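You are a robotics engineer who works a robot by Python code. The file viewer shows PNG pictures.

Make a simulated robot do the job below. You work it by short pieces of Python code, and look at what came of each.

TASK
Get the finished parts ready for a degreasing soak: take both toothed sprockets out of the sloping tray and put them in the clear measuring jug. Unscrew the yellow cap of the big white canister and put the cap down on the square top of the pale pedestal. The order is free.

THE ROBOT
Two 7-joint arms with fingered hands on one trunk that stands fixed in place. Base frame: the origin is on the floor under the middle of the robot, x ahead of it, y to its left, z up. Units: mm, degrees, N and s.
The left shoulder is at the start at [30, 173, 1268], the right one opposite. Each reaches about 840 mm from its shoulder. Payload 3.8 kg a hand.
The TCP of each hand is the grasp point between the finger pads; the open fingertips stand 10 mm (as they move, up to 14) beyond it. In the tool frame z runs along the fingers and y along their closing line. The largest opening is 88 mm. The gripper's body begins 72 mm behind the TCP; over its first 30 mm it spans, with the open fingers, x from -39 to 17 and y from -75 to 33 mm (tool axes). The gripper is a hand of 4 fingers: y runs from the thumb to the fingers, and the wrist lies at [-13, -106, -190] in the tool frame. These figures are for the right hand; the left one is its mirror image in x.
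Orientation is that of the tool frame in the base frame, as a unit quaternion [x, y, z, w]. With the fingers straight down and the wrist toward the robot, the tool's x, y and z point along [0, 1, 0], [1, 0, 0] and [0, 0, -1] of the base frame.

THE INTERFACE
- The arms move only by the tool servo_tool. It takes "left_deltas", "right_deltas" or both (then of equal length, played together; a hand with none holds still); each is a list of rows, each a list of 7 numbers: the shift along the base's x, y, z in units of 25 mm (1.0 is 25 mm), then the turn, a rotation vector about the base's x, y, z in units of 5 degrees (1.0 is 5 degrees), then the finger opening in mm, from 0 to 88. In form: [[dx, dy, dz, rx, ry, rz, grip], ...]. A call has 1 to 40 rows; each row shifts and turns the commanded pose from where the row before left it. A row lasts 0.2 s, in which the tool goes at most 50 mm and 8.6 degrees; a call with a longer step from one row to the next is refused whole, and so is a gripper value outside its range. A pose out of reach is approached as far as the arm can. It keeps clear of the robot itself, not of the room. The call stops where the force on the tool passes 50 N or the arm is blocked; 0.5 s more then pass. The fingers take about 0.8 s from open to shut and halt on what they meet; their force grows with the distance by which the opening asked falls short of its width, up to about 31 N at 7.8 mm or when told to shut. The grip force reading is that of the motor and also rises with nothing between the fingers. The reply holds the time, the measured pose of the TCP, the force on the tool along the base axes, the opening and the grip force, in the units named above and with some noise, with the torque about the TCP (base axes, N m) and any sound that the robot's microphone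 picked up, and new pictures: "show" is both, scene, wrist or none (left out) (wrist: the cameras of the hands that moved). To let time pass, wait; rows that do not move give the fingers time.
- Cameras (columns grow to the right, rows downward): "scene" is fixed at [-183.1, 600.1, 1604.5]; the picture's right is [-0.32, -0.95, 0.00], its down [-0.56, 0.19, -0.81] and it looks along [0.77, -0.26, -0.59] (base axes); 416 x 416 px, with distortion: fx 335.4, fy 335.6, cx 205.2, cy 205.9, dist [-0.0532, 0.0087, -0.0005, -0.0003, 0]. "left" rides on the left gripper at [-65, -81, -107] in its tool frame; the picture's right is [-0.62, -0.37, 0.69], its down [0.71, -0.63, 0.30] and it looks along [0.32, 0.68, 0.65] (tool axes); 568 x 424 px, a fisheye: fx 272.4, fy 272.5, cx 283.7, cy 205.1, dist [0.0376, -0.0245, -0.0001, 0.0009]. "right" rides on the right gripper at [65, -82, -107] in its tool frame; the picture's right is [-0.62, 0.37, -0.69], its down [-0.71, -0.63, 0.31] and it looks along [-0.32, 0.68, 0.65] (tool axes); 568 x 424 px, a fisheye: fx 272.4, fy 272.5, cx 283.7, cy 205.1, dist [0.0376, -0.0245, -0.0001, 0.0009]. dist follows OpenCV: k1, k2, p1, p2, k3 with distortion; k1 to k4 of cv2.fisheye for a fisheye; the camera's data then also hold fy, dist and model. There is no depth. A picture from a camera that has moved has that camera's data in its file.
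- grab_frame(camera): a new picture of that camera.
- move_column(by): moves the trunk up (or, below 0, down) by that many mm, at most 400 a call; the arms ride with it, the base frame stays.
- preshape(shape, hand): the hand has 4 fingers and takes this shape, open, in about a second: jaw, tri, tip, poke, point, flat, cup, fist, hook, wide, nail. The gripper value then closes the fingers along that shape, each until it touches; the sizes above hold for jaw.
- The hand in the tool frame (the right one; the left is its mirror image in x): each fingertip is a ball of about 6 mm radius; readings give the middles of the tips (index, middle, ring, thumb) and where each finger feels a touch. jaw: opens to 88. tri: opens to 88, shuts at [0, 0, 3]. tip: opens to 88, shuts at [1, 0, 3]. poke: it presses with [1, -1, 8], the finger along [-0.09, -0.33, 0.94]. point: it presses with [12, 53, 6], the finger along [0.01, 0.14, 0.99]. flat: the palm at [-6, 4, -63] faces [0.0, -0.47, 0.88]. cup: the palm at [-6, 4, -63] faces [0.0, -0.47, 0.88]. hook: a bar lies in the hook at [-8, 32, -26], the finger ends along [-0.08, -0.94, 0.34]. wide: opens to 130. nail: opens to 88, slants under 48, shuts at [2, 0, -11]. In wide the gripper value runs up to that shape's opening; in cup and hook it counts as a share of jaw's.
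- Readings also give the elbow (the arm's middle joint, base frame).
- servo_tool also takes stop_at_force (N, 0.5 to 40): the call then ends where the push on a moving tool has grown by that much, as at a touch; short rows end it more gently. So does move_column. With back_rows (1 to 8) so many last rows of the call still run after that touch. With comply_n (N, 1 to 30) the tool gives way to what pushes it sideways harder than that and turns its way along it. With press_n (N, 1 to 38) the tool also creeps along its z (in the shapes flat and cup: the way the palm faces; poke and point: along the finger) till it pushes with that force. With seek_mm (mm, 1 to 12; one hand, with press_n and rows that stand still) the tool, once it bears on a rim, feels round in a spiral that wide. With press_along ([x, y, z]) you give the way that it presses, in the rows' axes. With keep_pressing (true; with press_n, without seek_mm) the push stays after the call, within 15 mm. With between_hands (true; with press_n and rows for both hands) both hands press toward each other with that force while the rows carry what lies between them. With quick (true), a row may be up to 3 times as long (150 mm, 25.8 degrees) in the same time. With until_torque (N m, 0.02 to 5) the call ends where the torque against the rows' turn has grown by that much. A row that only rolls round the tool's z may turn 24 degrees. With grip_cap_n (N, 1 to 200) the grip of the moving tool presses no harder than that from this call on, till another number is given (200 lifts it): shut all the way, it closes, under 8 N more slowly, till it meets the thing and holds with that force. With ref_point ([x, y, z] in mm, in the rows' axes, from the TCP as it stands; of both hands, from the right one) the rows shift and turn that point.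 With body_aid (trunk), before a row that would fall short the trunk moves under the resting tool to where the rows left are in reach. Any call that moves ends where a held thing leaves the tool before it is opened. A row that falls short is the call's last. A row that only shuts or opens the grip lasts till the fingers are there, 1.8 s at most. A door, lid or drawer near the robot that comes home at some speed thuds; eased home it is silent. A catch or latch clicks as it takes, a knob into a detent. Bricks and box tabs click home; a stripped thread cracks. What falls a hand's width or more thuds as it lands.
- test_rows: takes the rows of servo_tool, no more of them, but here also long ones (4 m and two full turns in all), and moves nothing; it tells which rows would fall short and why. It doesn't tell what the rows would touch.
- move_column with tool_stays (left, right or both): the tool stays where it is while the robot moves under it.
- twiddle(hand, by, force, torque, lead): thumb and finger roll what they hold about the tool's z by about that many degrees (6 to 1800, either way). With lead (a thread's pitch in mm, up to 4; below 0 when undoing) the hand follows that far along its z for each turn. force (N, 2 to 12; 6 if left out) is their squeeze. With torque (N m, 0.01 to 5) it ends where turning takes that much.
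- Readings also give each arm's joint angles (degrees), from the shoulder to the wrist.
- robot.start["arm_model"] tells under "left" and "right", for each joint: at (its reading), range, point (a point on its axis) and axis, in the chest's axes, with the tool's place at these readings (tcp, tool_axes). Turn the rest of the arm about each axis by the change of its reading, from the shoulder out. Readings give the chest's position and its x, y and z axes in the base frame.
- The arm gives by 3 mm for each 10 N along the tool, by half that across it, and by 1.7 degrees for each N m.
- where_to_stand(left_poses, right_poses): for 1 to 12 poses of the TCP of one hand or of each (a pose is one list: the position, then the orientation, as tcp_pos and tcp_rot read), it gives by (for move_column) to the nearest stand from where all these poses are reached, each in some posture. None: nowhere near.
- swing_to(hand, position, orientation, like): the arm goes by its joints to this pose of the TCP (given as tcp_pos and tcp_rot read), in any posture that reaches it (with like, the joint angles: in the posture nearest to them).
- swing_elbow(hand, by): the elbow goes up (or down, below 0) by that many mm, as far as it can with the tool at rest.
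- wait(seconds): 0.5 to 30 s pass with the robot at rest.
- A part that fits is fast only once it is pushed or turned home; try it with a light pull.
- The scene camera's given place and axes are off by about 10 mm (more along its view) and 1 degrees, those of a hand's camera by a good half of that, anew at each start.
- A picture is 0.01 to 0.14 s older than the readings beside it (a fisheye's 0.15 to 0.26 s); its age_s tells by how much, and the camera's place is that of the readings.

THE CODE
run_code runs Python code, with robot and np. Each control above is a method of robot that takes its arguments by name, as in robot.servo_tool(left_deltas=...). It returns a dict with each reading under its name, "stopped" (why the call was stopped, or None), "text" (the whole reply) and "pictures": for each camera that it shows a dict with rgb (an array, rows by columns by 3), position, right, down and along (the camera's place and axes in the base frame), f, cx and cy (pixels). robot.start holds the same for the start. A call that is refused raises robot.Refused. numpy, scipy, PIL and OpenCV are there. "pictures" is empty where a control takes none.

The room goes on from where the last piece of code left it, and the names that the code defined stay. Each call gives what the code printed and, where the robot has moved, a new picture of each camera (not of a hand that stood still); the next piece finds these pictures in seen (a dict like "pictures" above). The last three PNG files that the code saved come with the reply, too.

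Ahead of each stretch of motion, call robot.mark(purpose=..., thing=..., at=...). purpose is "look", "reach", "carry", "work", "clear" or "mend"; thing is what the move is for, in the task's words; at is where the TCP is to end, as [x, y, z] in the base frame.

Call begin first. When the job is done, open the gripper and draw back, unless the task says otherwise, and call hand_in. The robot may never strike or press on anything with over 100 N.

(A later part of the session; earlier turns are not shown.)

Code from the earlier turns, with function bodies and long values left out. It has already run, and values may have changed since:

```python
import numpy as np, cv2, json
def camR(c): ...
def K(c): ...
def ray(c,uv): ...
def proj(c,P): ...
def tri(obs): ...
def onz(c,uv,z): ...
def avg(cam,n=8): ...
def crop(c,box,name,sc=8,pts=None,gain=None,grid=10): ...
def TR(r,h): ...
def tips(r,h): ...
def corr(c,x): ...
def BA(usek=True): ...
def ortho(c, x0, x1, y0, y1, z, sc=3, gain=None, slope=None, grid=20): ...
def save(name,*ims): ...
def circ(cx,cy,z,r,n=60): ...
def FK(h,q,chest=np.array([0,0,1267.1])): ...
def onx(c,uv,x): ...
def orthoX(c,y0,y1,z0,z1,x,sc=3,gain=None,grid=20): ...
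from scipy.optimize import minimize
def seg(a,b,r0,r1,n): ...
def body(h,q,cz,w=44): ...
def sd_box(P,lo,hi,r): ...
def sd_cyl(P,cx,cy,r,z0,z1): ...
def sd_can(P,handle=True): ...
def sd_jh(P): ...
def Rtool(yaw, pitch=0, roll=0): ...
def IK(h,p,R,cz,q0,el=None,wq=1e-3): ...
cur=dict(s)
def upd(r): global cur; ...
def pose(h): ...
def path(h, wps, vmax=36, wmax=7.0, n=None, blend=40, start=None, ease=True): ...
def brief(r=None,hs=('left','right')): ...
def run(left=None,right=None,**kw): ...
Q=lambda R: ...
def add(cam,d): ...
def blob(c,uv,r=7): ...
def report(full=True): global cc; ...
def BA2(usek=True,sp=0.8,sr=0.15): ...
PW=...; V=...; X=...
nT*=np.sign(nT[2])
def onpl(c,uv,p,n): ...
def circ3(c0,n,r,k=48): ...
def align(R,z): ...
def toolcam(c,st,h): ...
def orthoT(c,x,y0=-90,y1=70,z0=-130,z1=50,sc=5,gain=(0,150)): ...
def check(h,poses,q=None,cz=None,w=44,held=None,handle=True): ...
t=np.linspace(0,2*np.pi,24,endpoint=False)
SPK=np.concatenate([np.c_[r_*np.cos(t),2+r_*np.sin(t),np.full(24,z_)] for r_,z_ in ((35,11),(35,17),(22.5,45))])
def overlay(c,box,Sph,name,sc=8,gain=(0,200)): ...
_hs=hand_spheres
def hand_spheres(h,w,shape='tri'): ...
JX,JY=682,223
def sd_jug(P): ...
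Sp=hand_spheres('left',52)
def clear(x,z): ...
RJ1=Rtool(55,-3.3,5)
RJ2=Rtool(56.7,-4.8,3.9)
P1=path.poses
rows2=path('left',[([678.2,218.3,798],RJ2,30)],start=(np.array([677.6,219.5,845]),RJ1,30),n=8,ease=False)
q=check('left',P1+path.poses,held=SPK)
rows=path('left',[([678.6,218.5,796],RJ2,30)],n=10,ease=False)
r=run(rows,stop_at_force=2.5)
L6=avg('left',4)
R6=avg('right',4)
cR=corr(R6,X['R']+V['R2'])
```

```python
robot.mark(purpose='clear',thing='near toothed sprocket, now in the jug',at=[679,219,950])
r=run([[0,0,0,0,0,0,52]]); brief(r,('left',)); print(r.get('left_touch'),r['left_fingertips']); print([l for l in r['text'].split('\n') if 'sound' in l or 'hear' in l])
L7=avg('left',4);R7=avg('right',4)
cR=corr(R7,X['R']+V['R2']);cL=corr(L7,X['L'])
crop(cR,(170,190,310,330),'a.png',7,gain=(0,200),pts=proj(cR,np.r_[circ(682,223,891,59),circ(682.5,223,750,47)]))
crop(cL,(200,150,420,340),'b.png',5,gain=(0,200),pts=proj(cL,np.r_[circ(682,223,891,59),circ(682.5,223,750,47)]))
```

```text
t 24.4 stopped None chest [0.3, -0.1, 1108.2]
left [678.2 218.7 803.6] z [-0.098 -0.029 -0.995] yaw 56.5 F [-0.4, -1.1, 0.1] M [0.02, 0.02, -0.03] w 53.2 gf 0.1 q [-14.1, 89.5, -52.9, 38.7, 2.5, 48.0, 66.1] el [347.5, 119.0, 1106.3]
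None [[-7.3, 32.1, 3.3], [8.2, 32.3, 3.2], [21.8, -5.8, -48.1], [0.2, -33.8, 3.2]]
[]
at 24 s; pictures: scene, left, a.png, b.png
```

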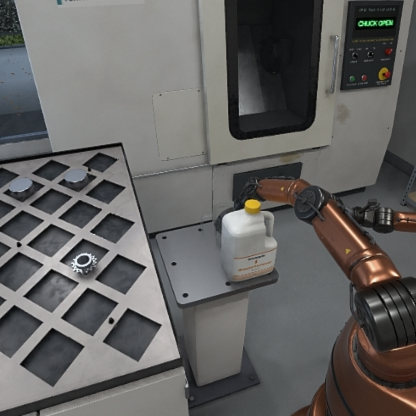

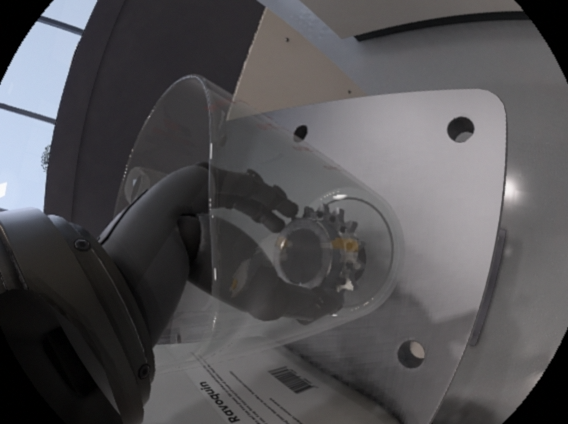

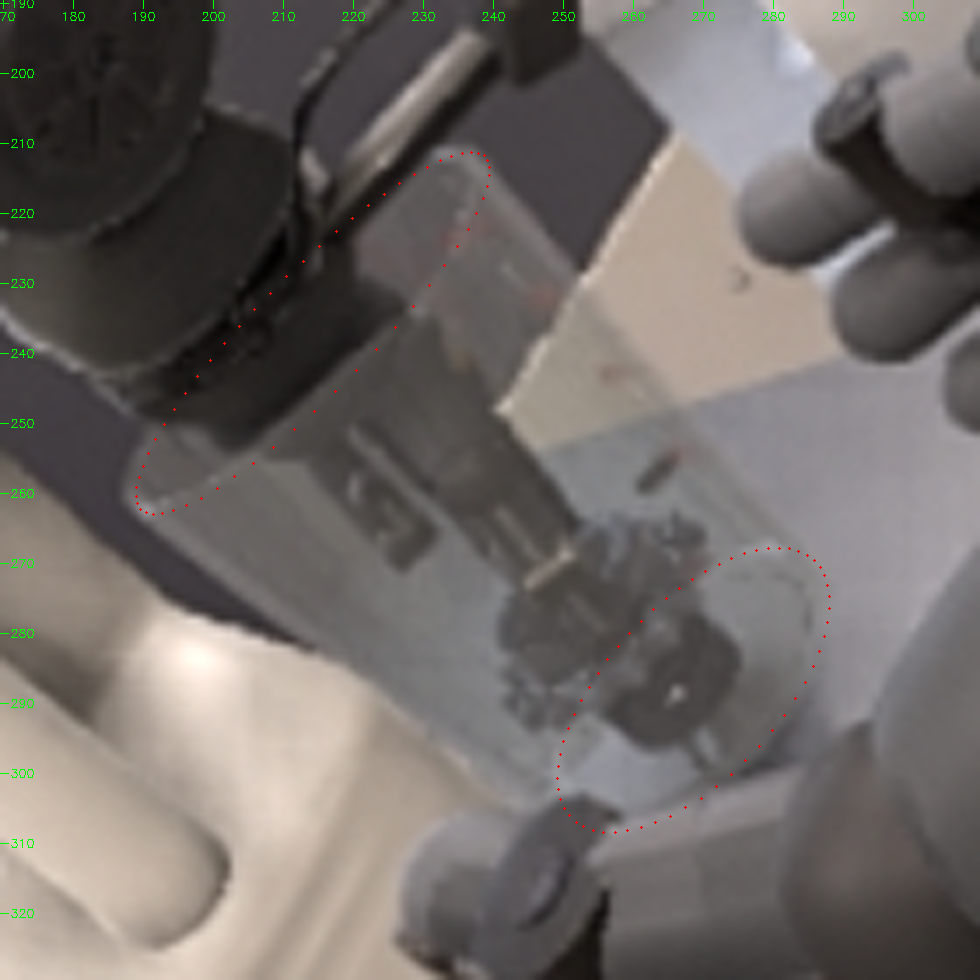

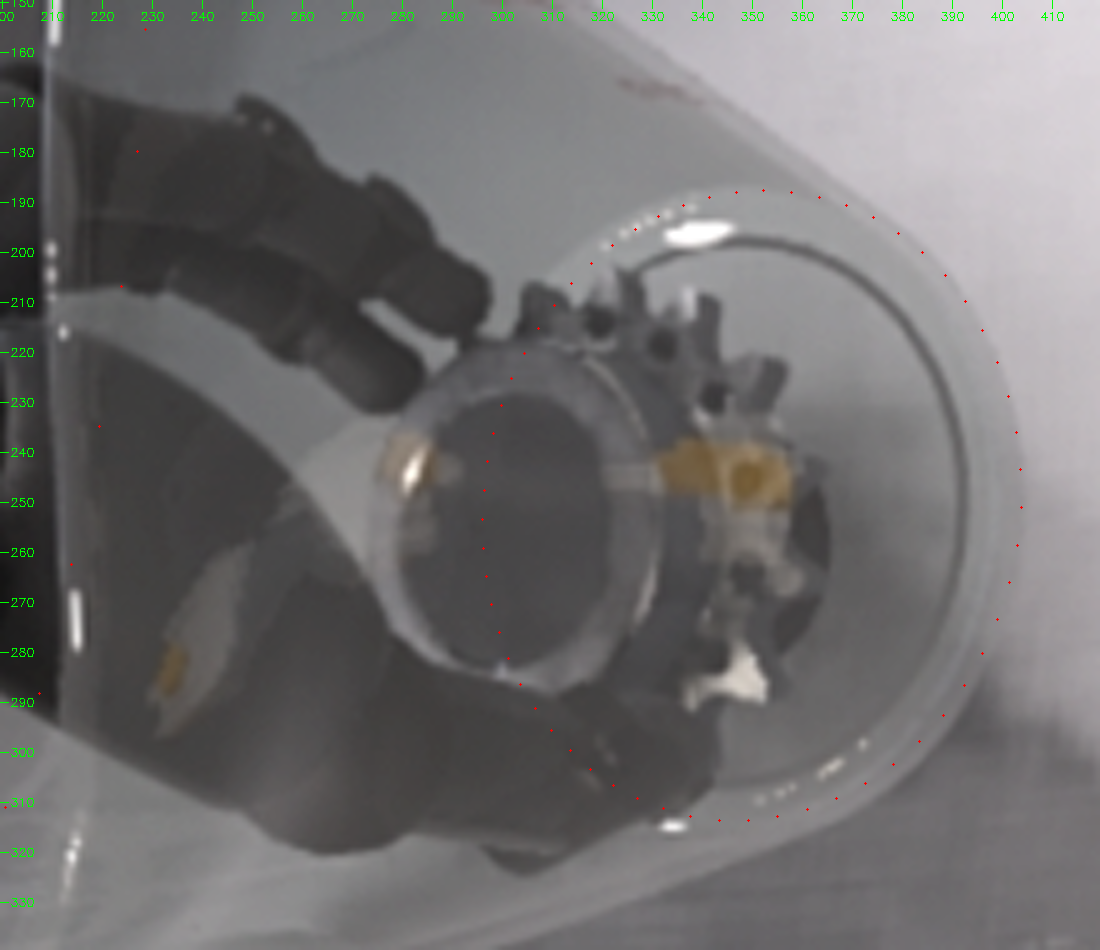

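```python
B_top=PW['sB']+[1,1.2,0]
RB=align(Rtool(51),-nT)
wps=[([678,219.5,860],RJ1,52),([678,220,985],RJ1,52),([650,380,1030],None,55),(B_top+nT*70+[15,-40,0],RB,55),(B_top+nT*50,RB,55),(B_top+nT*16,RB,55)]
rows=path('left',wps,vmax=34,blend=28)
print(len(rows),np.abs(np.array(rows)).max(0).round(2),robot.test_rows(left_deltas=rows+[[*(-nT*20/25),0,0,0,55]])['text'][:200])
q=check('left',path.poses,w=52);print(q.round())
```

```text
29 [ 0.51  1.23  1.29  0.1   0.25  0.09 55.  ] every row is in reach
left fingertips at the last pose, as now bent (base frame): [[541.0, 740.0, 956.0], [529.0, 749.0, 955.0], [490.0, 727.0, 1001.0], [494.0, 693.0, 950.0]]
[[ 678.  219.  807.    0.   12.   25.    4.]
 [ 678.  219.  816.    0.   13.   30.    4.]
 [ 678.  219.  831.    0.   17.   36.    6.]
 [ 678.  219.  851.    0.   24.   47.    7.]
 [ 678.  220.  876.    0.   36.   64.   10.]
 [ 678.  220.  907.    0.   56.   85.   21.]
 [ 678.  220.  940.    0.   56.  108.   46.]
 [ 678.  222.  970.    0.   61.  130.   73.]
 [ 675.  239.  989.    0.   64.  140.   88.]
 [ 669.  269.  999.    0.   64.  140.   96.]
 [ 664.  299. 1007.    0.   64.  144.  108.]
 [ 659.  330. 1016.    0.   71.  153.  121.]
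 [ 653.  361. 1024.    0.   86.  164.  140.]
 [ 645.  391. 1029.    0.  104.  174.  160.]
 [ 632.  421. 1030.    0.  123.  182.  180.]
 [ 620.  450. 1031.    0.  146.  194.  204.]
 [ 607.  480. 1031.    0.  172.  209.  229.]
 [ 594.  510. 1031.    0.  193.  228.  256.]
 [ 581.  539. 1031.    0.  209.  250.  284.]
 [ 568.  569. 1032.    0.  227.  272.  306.]
 [ 556.  598. 1032.    0.  248.  292.  327.]
 [ 543.  628. 1032.    0.  270.  313.  351.]
 [ 530.  658. 1032.    0.  293.  336.  376.]
 [ 519.  685. 1028.    0.  313.  335.  396.]
 [ 513.  706. 1017.    0.  325.  327.  407.]
 [ 511.  716. 1003.    0.  327.  320.  408.]
 [ 511.  719.  991.    0.  325.  314.  404.]
 [ 512.  719.  982.    0.  321.  311.  399.]
 [ 512.  719.  979.    0.  320.  309.  398.]]
[ 40.  53. -23.  38.  16.  34.  -6.]
at 24 s; pictures: scene
```

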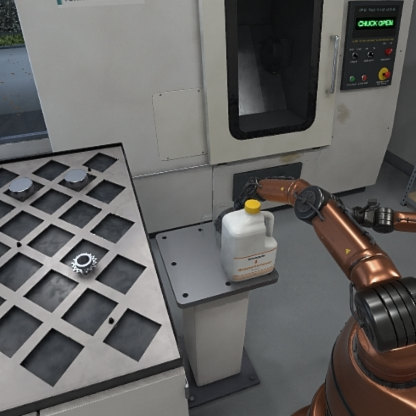

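```python
r=run(path('left',[([678,219.5,860],RJ1,52),([678,220,950],RJ1,52)],vmax=28,blend=20),show='wrist'); brief(r,('left',)); Lj=r['pictures']['left']
robot.mark(purpose='reach',thing='far toothed sprocket',at=[float(a) for a in B_top])
wps=[([675,250,1000],RJ1,52),([645,400,1030],None,55),(B_top+nT*70+[15,-40,0],RB,55),(B_top+nT*50,RB,55),(B_top+nT*16,RB,55)]
r=run(path('left',wps,vmax=36,blend=28)); brief(r,('left',))
L8=avg('left',6);c=corr(L8,X['L'])
crop(c,(240,170,400,340),'a.png',7,pts=proj(c,np.r_[circ3(B_top,nT,22.3),tips(cur,'left')]),gain=(0,200))
c=corr(Lj,X['L']);crop(c,(280,150,480,350),'b.png',5,pts=proj(c,np.r_[circ(674,217,796,22.3),circ(682.5,223,750,47)]))
```

```text
t 27.1 stopped None chest [0.3, -0.1, 1108.2]
left [677.2 218.1 943.9] z [-0.109  0.001 -0.994] yaw 55.1 F [-0.3, -0.2, -0.4] M [0.0, 0.0, -0.01] w 52.8 gf 0.1 q [-21.7, 74.5, -53.5, 45.9, -0.2, 55.5, 58.7] el [335.2, 109.5, 1199.9]
t 32.2 stopped None chest [0.3, 0.1, 1108.2]
left [514.  722.1 979. ] z [ 0.116  0.01  -0.993] yaw 51.2 F [0.1, -0.4, 0.0] M [-0.03, -0.01, -0.01] w 54.1 gf 0.0 q [41.1, 53.5, -21.5, 36.4, 13.5, 34.5, -4.9] el [229.8, 411.4, 1198.4]
at 32 s; pictures: scene, left, a.png, b.png
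```

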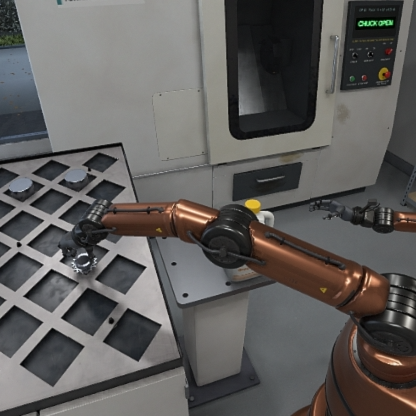

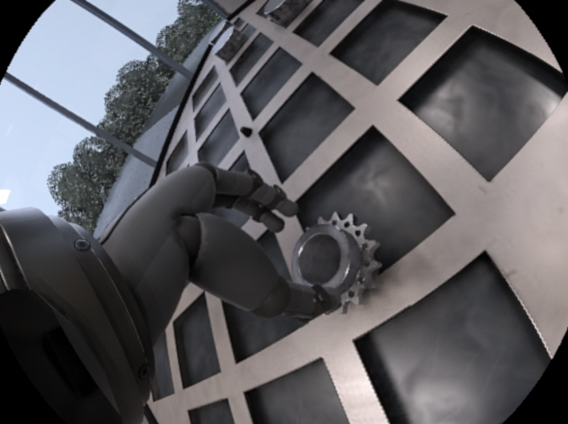

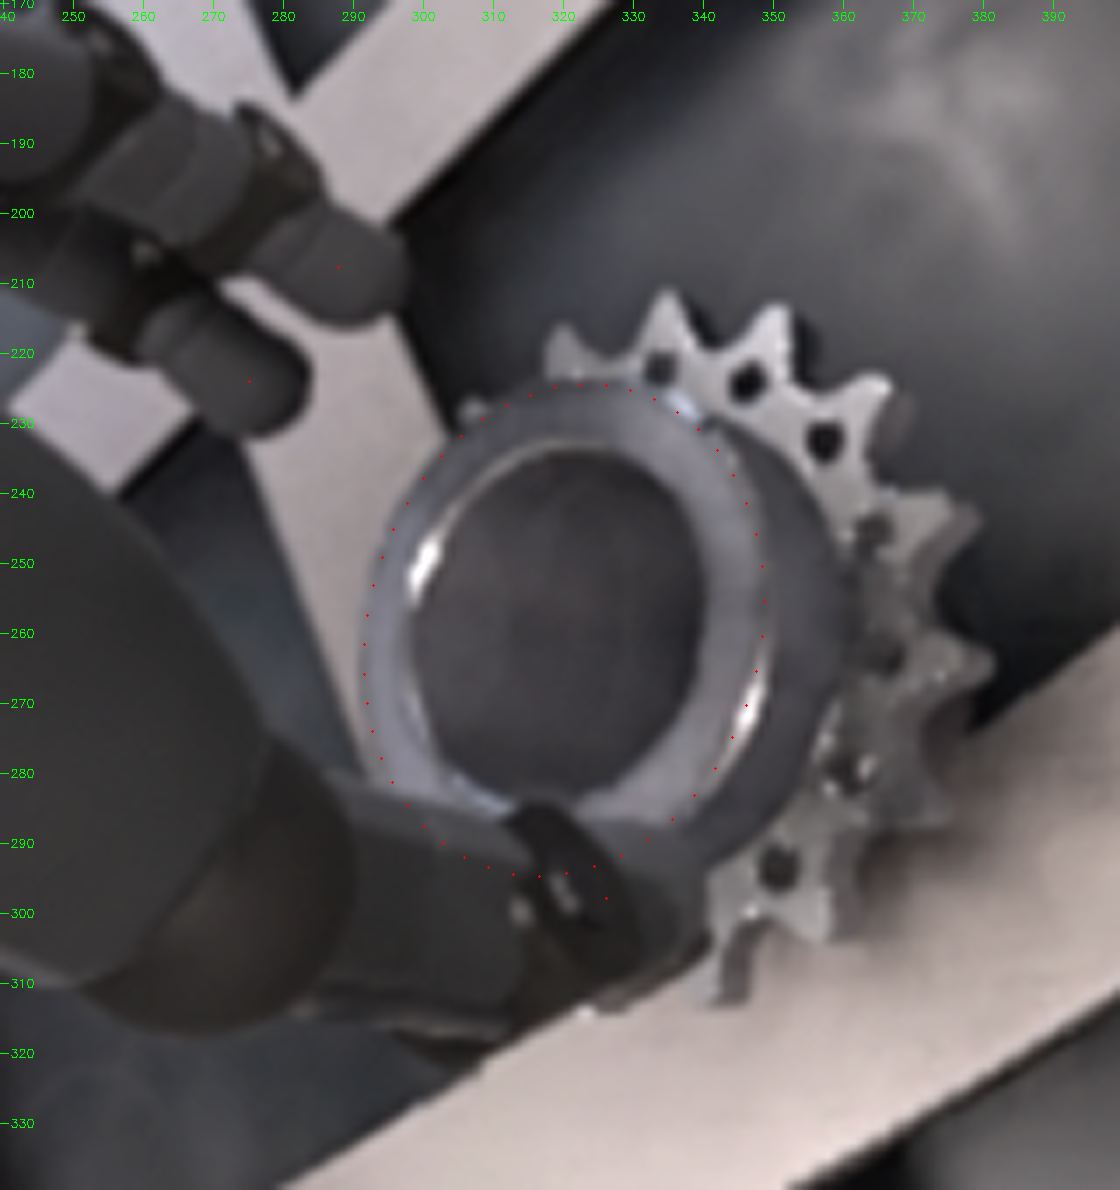

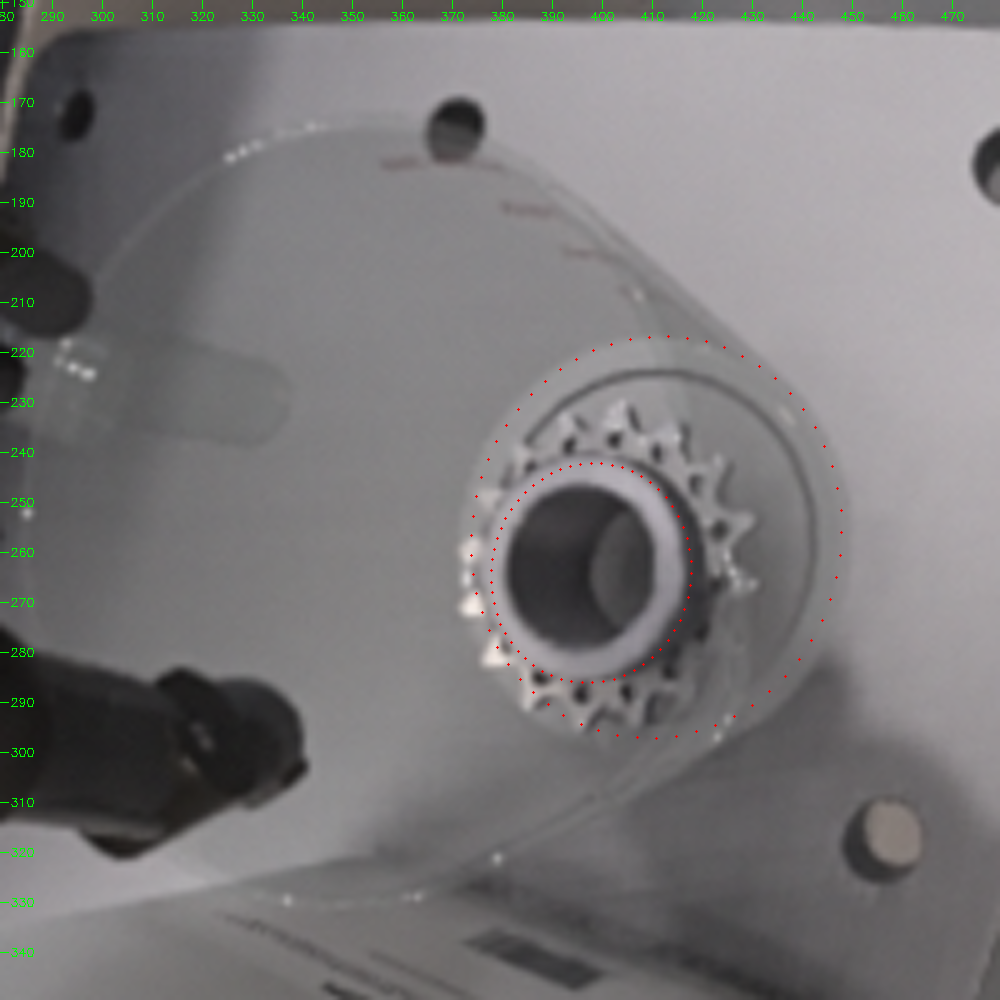

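```python
rows=path('left',[(B_top+nT*9,RB,55),(B_top-nT*6,RB,55)],n=6,ease=False,blend=5)
r=run(rows,stop_at_force=2.5); brief(r,('left',)); p,R=pose('left'); print('depth',(B_top-p)@nT,r['left_fingertips'],r.get('left_touch'))
```

```text
t 34.1 stopped stopped in row 6 (left hand): the force on the tool changed by as much as was asked; the commanded pose now lies on the row's line, as far along as the tool got chest [0.1, -0.1, 1108.2]
left [513.  717.7 962.5] z [ 0.121  0.006 -0.993] yaw 51.1 F [-0.5, 0.4, 1.1] M [0.07, -0.02, 0.01] w 54.3 gf 0.1 q [41.3, 53.8, -20.7, 39.0, 13.8, 31.7, -5.5] el [232.5, 412.3, 1198.6]
depth 0.46411470364230234 [[-7.0, 33.7, 2.9], [7.0, 33.7, 3.5], [21.3, -5.8, -45.8], [0.2, -34.0, 3.3]] [None, [4.9, 33.0, 9.6], None, None]
at 34 s; pictures: scene, left
```

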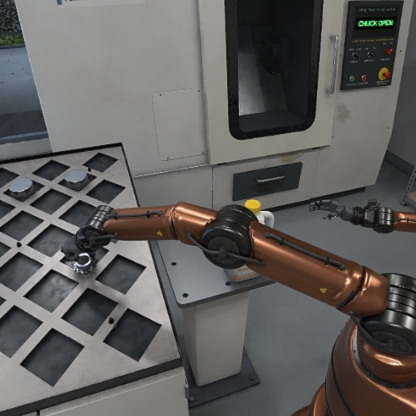

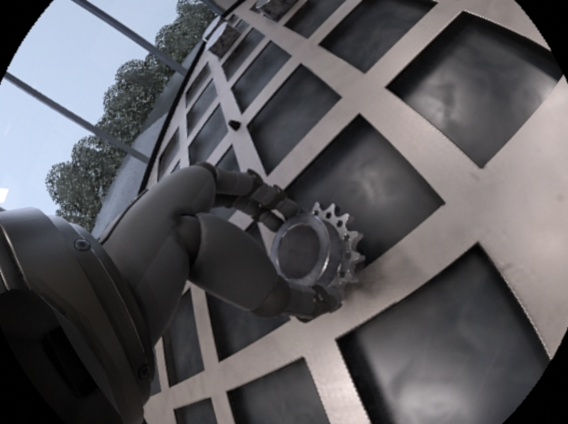

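```python
d=((nT*0.4+np.array([.8,1.2,0]))/25).tolist()
r=run([d+[0,0,0,44],[0,0,0,0,0,0,30]],grip_cap_n=22); brief(r,('left',)); print(r['left_fingertips'],r.get('left_touch'))
```

```text
t 35.2 stopped None chest [0.1, 0.1, 1108.2]
left [514.8 720.  963.9] z [ 0.12   0.004 -0.993] yaw 51.1 F [-0.3, 0.0, 1.3] M [0.01, 0.03, -0.04] w 36.6 gf 22.4 q [41.6, 54.5, -20.7, 37.4, 13.8, 32.8, -5.4] el [231.3, 411.3, 1192.5]
[[-6.8, 25.0, 3.0], [8.0, 25.1, 2.5], [20.7, -6.1, -50.6], [0.5, -25.6, 2.4]] [[-6.9, 22.9, 3.8], [7.3, 22.0, 3.1], None, [-0.2, -23.3, 2.9]]
at 35 s; pictures: scene, left
```

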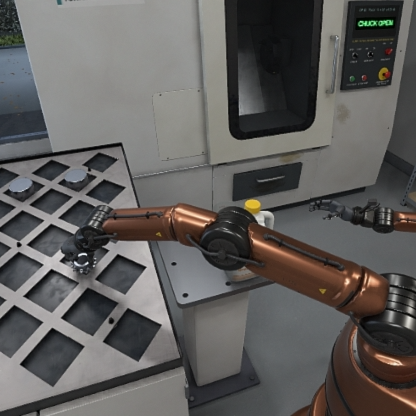

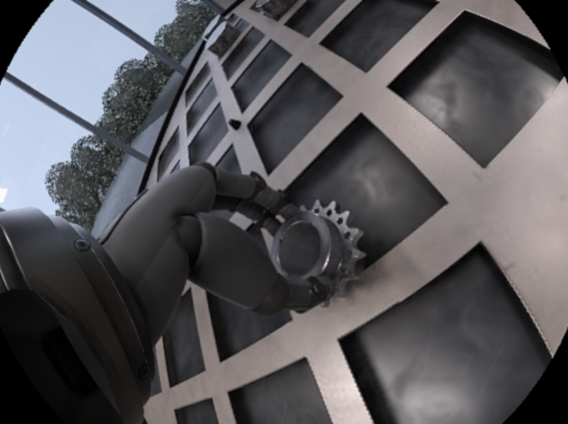

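```python
SPK=np.concatenate([np.c_[r_*np.cos(t),r_*np.sin(t),np.full(24,z_)] for r_,z_ in ((35,11),(35,17),(22.5,46))])
for ypr in ((56,0,0),(58,-1,2),(56,-2,3),(60,-1,1)):
    R=Rtool(*ypr); p=np.array([675.3,218.3,798])-46*R[:,2]; print(ypr,p.round(1),np.round(clear([p[0],p[1],*ypr],p[2]),1))
RJ3=Rtool(58,-1,2); pJ3=np.array([675.3,218.3,798])-46*RJ3[:,2]
p,R=pose('left')
wps=[(p+nT*85,R,30),([640,390,1040],Rtool(55,-1,2),30),([679,235,1025],RJ3,30),([678,219.5,952],RJ3,30)]
rows=path('left',wps,vmax=31,blend=42)
print(len(rows),robot.test_rows(left_deltas=rows)['text'][:200])
q=check('left',path.poses+[(pJ3,RJ3)],held=SPK);print(q.round())
```

```text
(56, 0, 0) [675.3 218.3 844. ] [  2.1   9.1   8.  581.1 798. ]
(58, -1, 2) [677.1 218.1 844. ] [  3.9  10.   15.9 593.  797.1]
(56, -2, 3) [678.2 218.3 843.9] [  5.4  10.7  18.4 595.4 796.6]
(60, -1, 1) [676.4 218.6 844. ] [  4.    9.9  14.8 592.4 797.4]
29 every row is in reach
left fingertips at the last pose, as now bent (base frame): [[697.0, 237.0, 949.0], [685.0, 245.0, 949.0], [659.0, 225.0, 1003.0], [663.0, 198.0, 950.0]]
[[ 514.  720.  967.    0.  316.  305.  392.  391.  433.  919.]
 [ 513.  720.  975.    0.  319.  308.  396.  391.  435.  927.]
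 [ 512.  720.  988.    0.  324.  313.  403.  392.  438.  939.]
 [ 510.  720. 1006.    0.  332.  319.  413.  393.  442.  957.]
 [ 509.  716. 1025.    0.  339.  325.  421.  392.  444.  977.]
 [ 511.  705. 1040.    0.  337.  332.  421.  383.  437.  992.]
 [ 519.  685. 1047.    0.  325.  337.  408.  365.  419.  999.]
 [ 530.  659. 1047.    0.  303.  340.  386.  339.  392.  999.]
 [ 541.  632. 1046.    0.  283.  326.  364.  313.  365.  998.]
 [ 551.  605. 1045.    0.  263.  306.  343.  286.  339.  998.]
 [ 562.  579. 1045.    0.  244.  288.  324.  261.  312.  998.]
 [ 573.  552. 1044.    0.  227.  267.  305.  235.  285.  997.]
 [ 584.  525. 1043.    0.  211.  247.  279.  209.  258.  997.]
 [ 595.  499. 1043.    0.  195.  227.  255.  184.  232.  996.]
 [ 606.  472. 1042.    0.  172.  211.  231.  161.  207.  996.]
 [ 617.  445. 1041.    0.  149.  196.  209.  139.  182.  995.]
 [ 628.  419. 1041.    0.  129.  185.  188.  118.  159.  994.]
 [ 638.  391. 1039.    0.  111.  176.  170.   97.  137.  993.]
 [ 646.  364. 1037.    0.   95.  169.  153.   79.  118.  991.]
 [ 654.  336. 1035.    0.   84.  163.  140.   65.  103.  988.]
 [ 661.  308. 1032.    0.   80.  160.  132.   56.   94.  985.]
 [ 668.  280. 1029.    0.   83.  160.  129.   56.   90.  983.]
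 [ 674.  256. 1023.    0.   83.  160.  121.   59.   85.  976.]
 [ 677.  238. 1010.    0.   78.  152.  109.   59.   74.  963.]
 [ 678.  229.  992.    0.   71.  141.   94.   52.   61.  946.]
 [ 678.  225.  976.    0.   66.  128.   80.   48.   49.  929.]
 [ 678.  222.  963.    0.   62.  119.   68.   48.   39.  916.]
 [ 678.  220.  955.    0.   60.  113.   60.   47.   34.  908.]
 [ 678.  220.  952.    0.   59.  111.   57.   47.   32.  905.]
 [ 677.  218.  844.    0.   16.   45.    6.   46.   10.  797.]]
[-20.  84. -53.  49.  -2.  44.  70.]
at 35 s; pictures: scene
```

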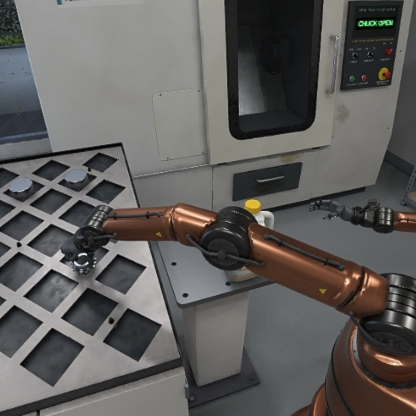

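```python
robot.mark(purpose='carry',thing='far toothed sprocket into the measuring jug',at=[float(a) for a in pJ3])
r=run(rows); brief(r,('left',)); print(r['left_fingertips'],r.get('left_touch'))
L9=avg('left',6);R9=avg('right',4)
p,R=pose('left')
cR=corr(R9,X['R']+V['R2']);cL=corr(L9,X['L'])
crop(cR,(130,160,310,330),'a.png',6,gain=(0,200),pts=proj(cR,np.r_[SPK@R.T+p,circ(674.7,217.8,798,22.3)]))
crop(cL,(240,150,480,350),'b.png',5,pts=proj(cL,np.r_[SPK@R.T+p,circ(674.7,217.8,798,22.3),circ(682.5,223,750,47)]))
```

```text
t 42.0 stopped None chest [0.5, -0.0, 1108.2]
left [676.6 219.9 953.3] z [-0.039  0.001 -0.999] yaw 57.7 F [-0.4, 0.4, -2.6] M [-0.02, 0.02, 0.01] w 34.6 gf 19.3 q [-24.1, 71.9, -52.2, 51.8, -5.1, 51.4, 65.6] el [324.4, 108.2, 1217.6]
[[-6.7, 24.8, 3.8], [8.4, 23.9, 2.9], [20.6, -3.3, -55.1], [0.5, -26.7, 2.3]] [[-7.3, 21.4, 3.5], [6.9, 21.3, 2.9], None, [0.4, -22.7, 2.8]]
at 42 s; pictures: scene, left, a.png, b.png
```

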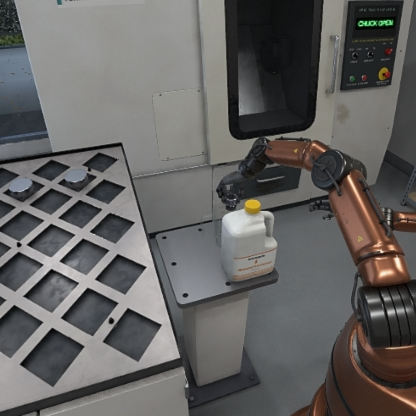

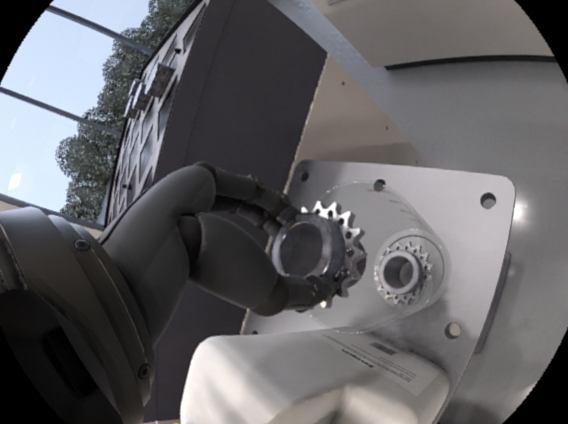

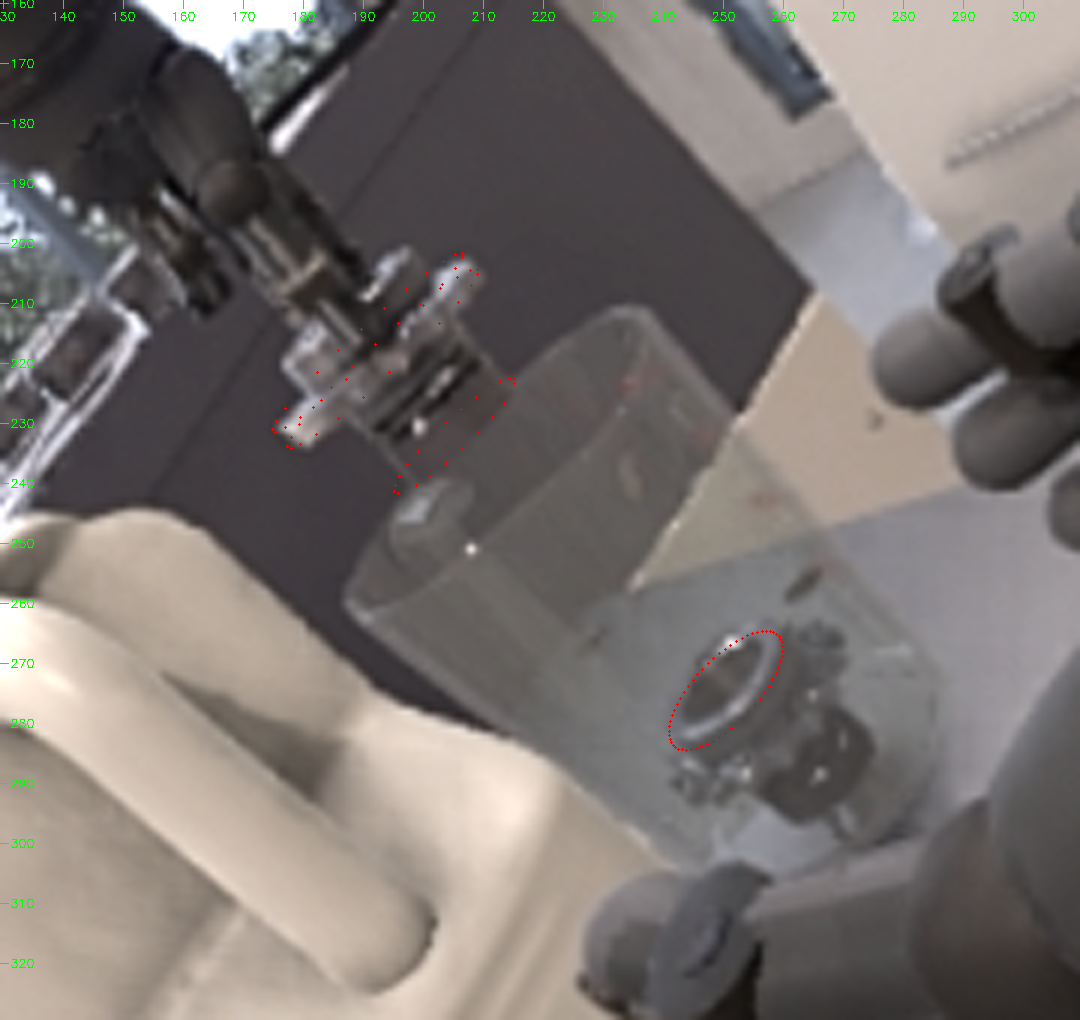

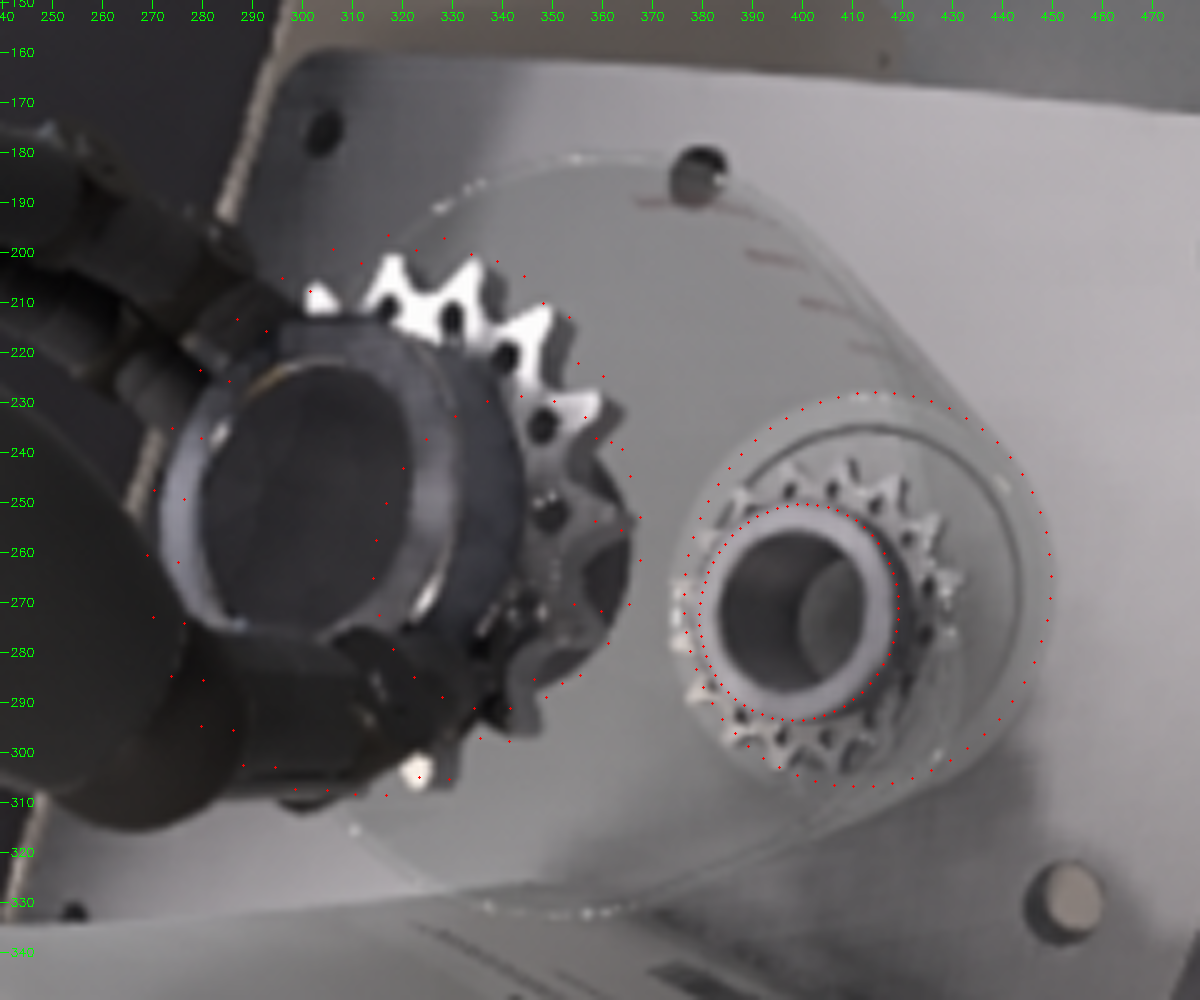

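```python
r=run(path('left',[([677.3,218.6,858],RJ3,30)],vmax=20)); brief(r,('left',))
p,R=pose('left')
r=run(path('left',[([677.0,218.2,838],RJ3,30)],n=6,ease=False,start=(np.array([p[0],p[1],858]),R,30)),stop_at_force=2.5); brief(r,('left',)); print(r.get('left_touch'))
L9=avg('left',4);R9=avg('right',4)
p,R=pose('left')
cR=corr(R9,X['R']+V['R2']);cL=corr(L9,X['L'])
crop(cR,(130,160,310,330),'a.png',6,gain=(0,200))
```

```text
t 43.8 stopped None chest [0.5, -0.1, 1108.2]
left [679.2 216.2 857. ] z [-0.043  0.002 -0.999] yaw 58.4 F [-0.1, 0.6, -2.0] M [0.0, 0.0, -0.02] w 34.4 gf 17.9 q [-19.8, 82.1, -51.4, 48.2, -4.3, 46.0, 71.2] el [344.4, 102.9, 1158.1]
t 45.3 stopped stopped in row 5 (left hand): the force on the tool changed by as much as was asked; the commanded pose now lies on the row's line, as far along as the tool got chest [0.4, -0.1, 1108.2]
left [678.1 218.1 848.4] z [-0.039  0.001 -0.999] yaw 58.4 F [-0.9, 0.3, -0.9] M [0.02, -0.03, 0.01] w 35.2 gf 19.0 q [-19.9, 82.5, -51.4, 49.5, -4.3, 44.4, 71.7] el [344.3, 101.0, 1156.1]
[[-7.4, 21.9, 2.4], [7.1, 21.4, 3.5], None, [-1.2, -24.0, 2.9]]
at 45 s; pictures: scene, left, a.png
```

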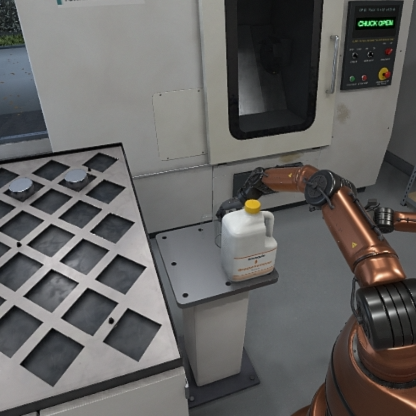

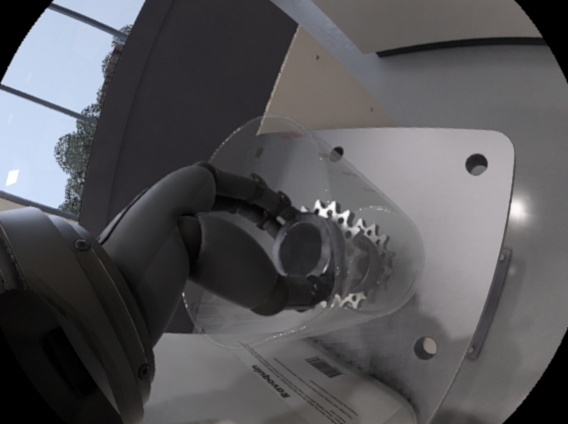

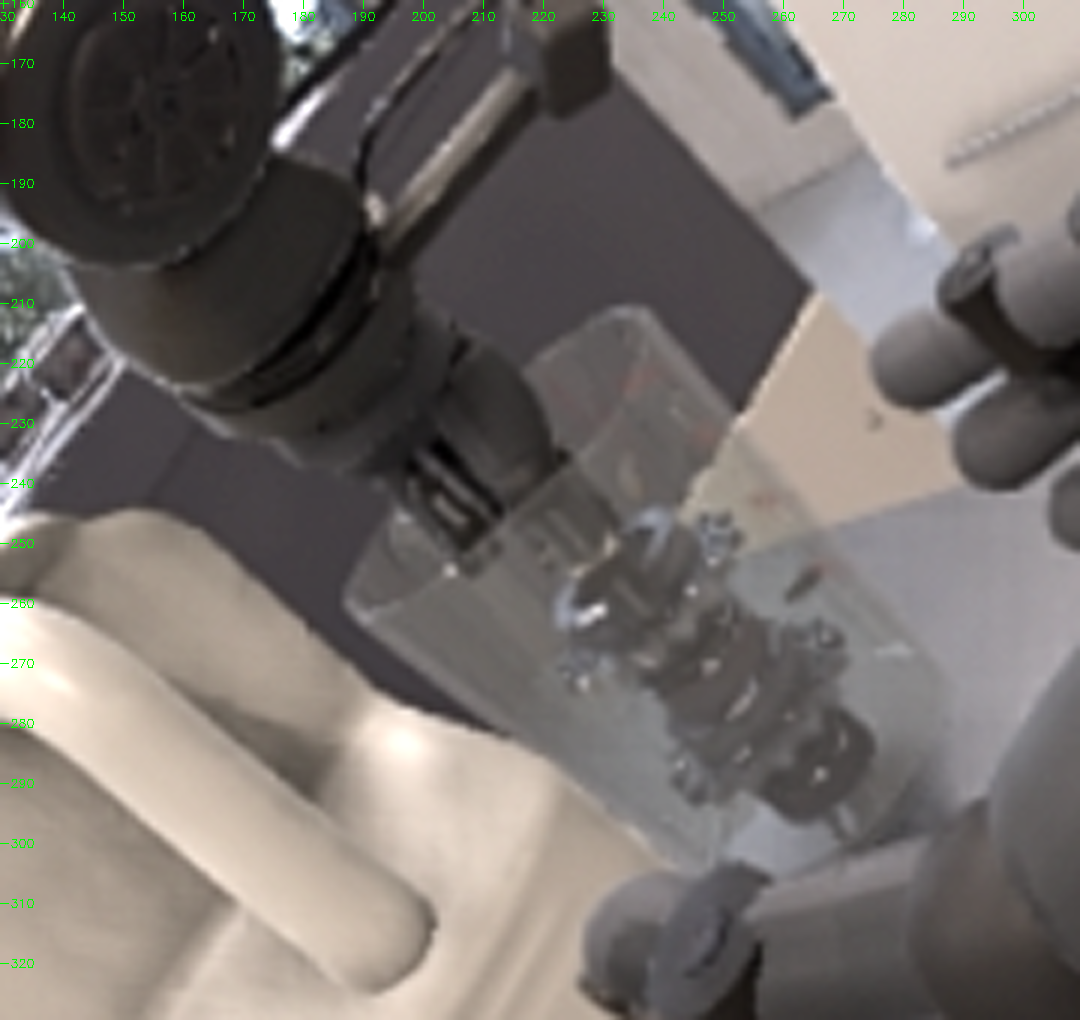

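```python
robot.mark(purpose='clear',thing='far toothed sprocket, now in the jug',at=[678,220,950])
r=run([[0,0,0,0,0,0,53]]); brief(r,('left',)); print(r.get('left_touch'))
r=run(path('left',[([678,219.5,950],RJ3,53)],vmax=28)); brief(r,('left',))
L10=avg('left',6);R10=avg('right',8);st10=dict(cur)
cR=corr(R10,X['R']+V['R2']);cL=corr(L10,X['L'])
HB=np.concatenate([circ(533.5,136.5,z,11,16) for z in (885,905,925,945)])
CP=np.r_[circ(533,209.7,1018.4,23,36),circ(533,209.7,996,23,36)]
crop(cR,(70,190,300,350),'a.png',6,pts=proj(cR,np.r_[HB,CP]))
crop(cL,(170,150,480,424),'b.png',4,pts=proj(cL,np.r_[HB,CP]))
```

```text
t 46.5 stopped None chest [0.3, -0.1, 1108.2]
left [677.9 216.5 849.6] z [-0.037  0.008 -0.999] yaw 58.2 F [0.4, -0.5, -1.2] M [-0.02, 0.02, -0.03] w 54.3 gf 0.1 q [-20.0, 82.7, -51.6, 49.5, -4.5, 44.3, 71.7] el [345.4, 100.0, 1155.9]
None
t 48.2 stopped None chest [0.4, -0.1, 1108.2]
left [675.5 221.  950. ] z [-0.04   0.005 -0.999] yaw 57.7 F [0.2, -0.4, -0.6] M [0.01, 0.0, -0.02] w 54.3 gf 0.1 q [-23.6, 71.9, -51.6, 51.8, -5.7, 51.0, 65.8] el [328.4, 103.9, 1217.9]
at 48 s; pictures: scene, left, a.png, b.png
```

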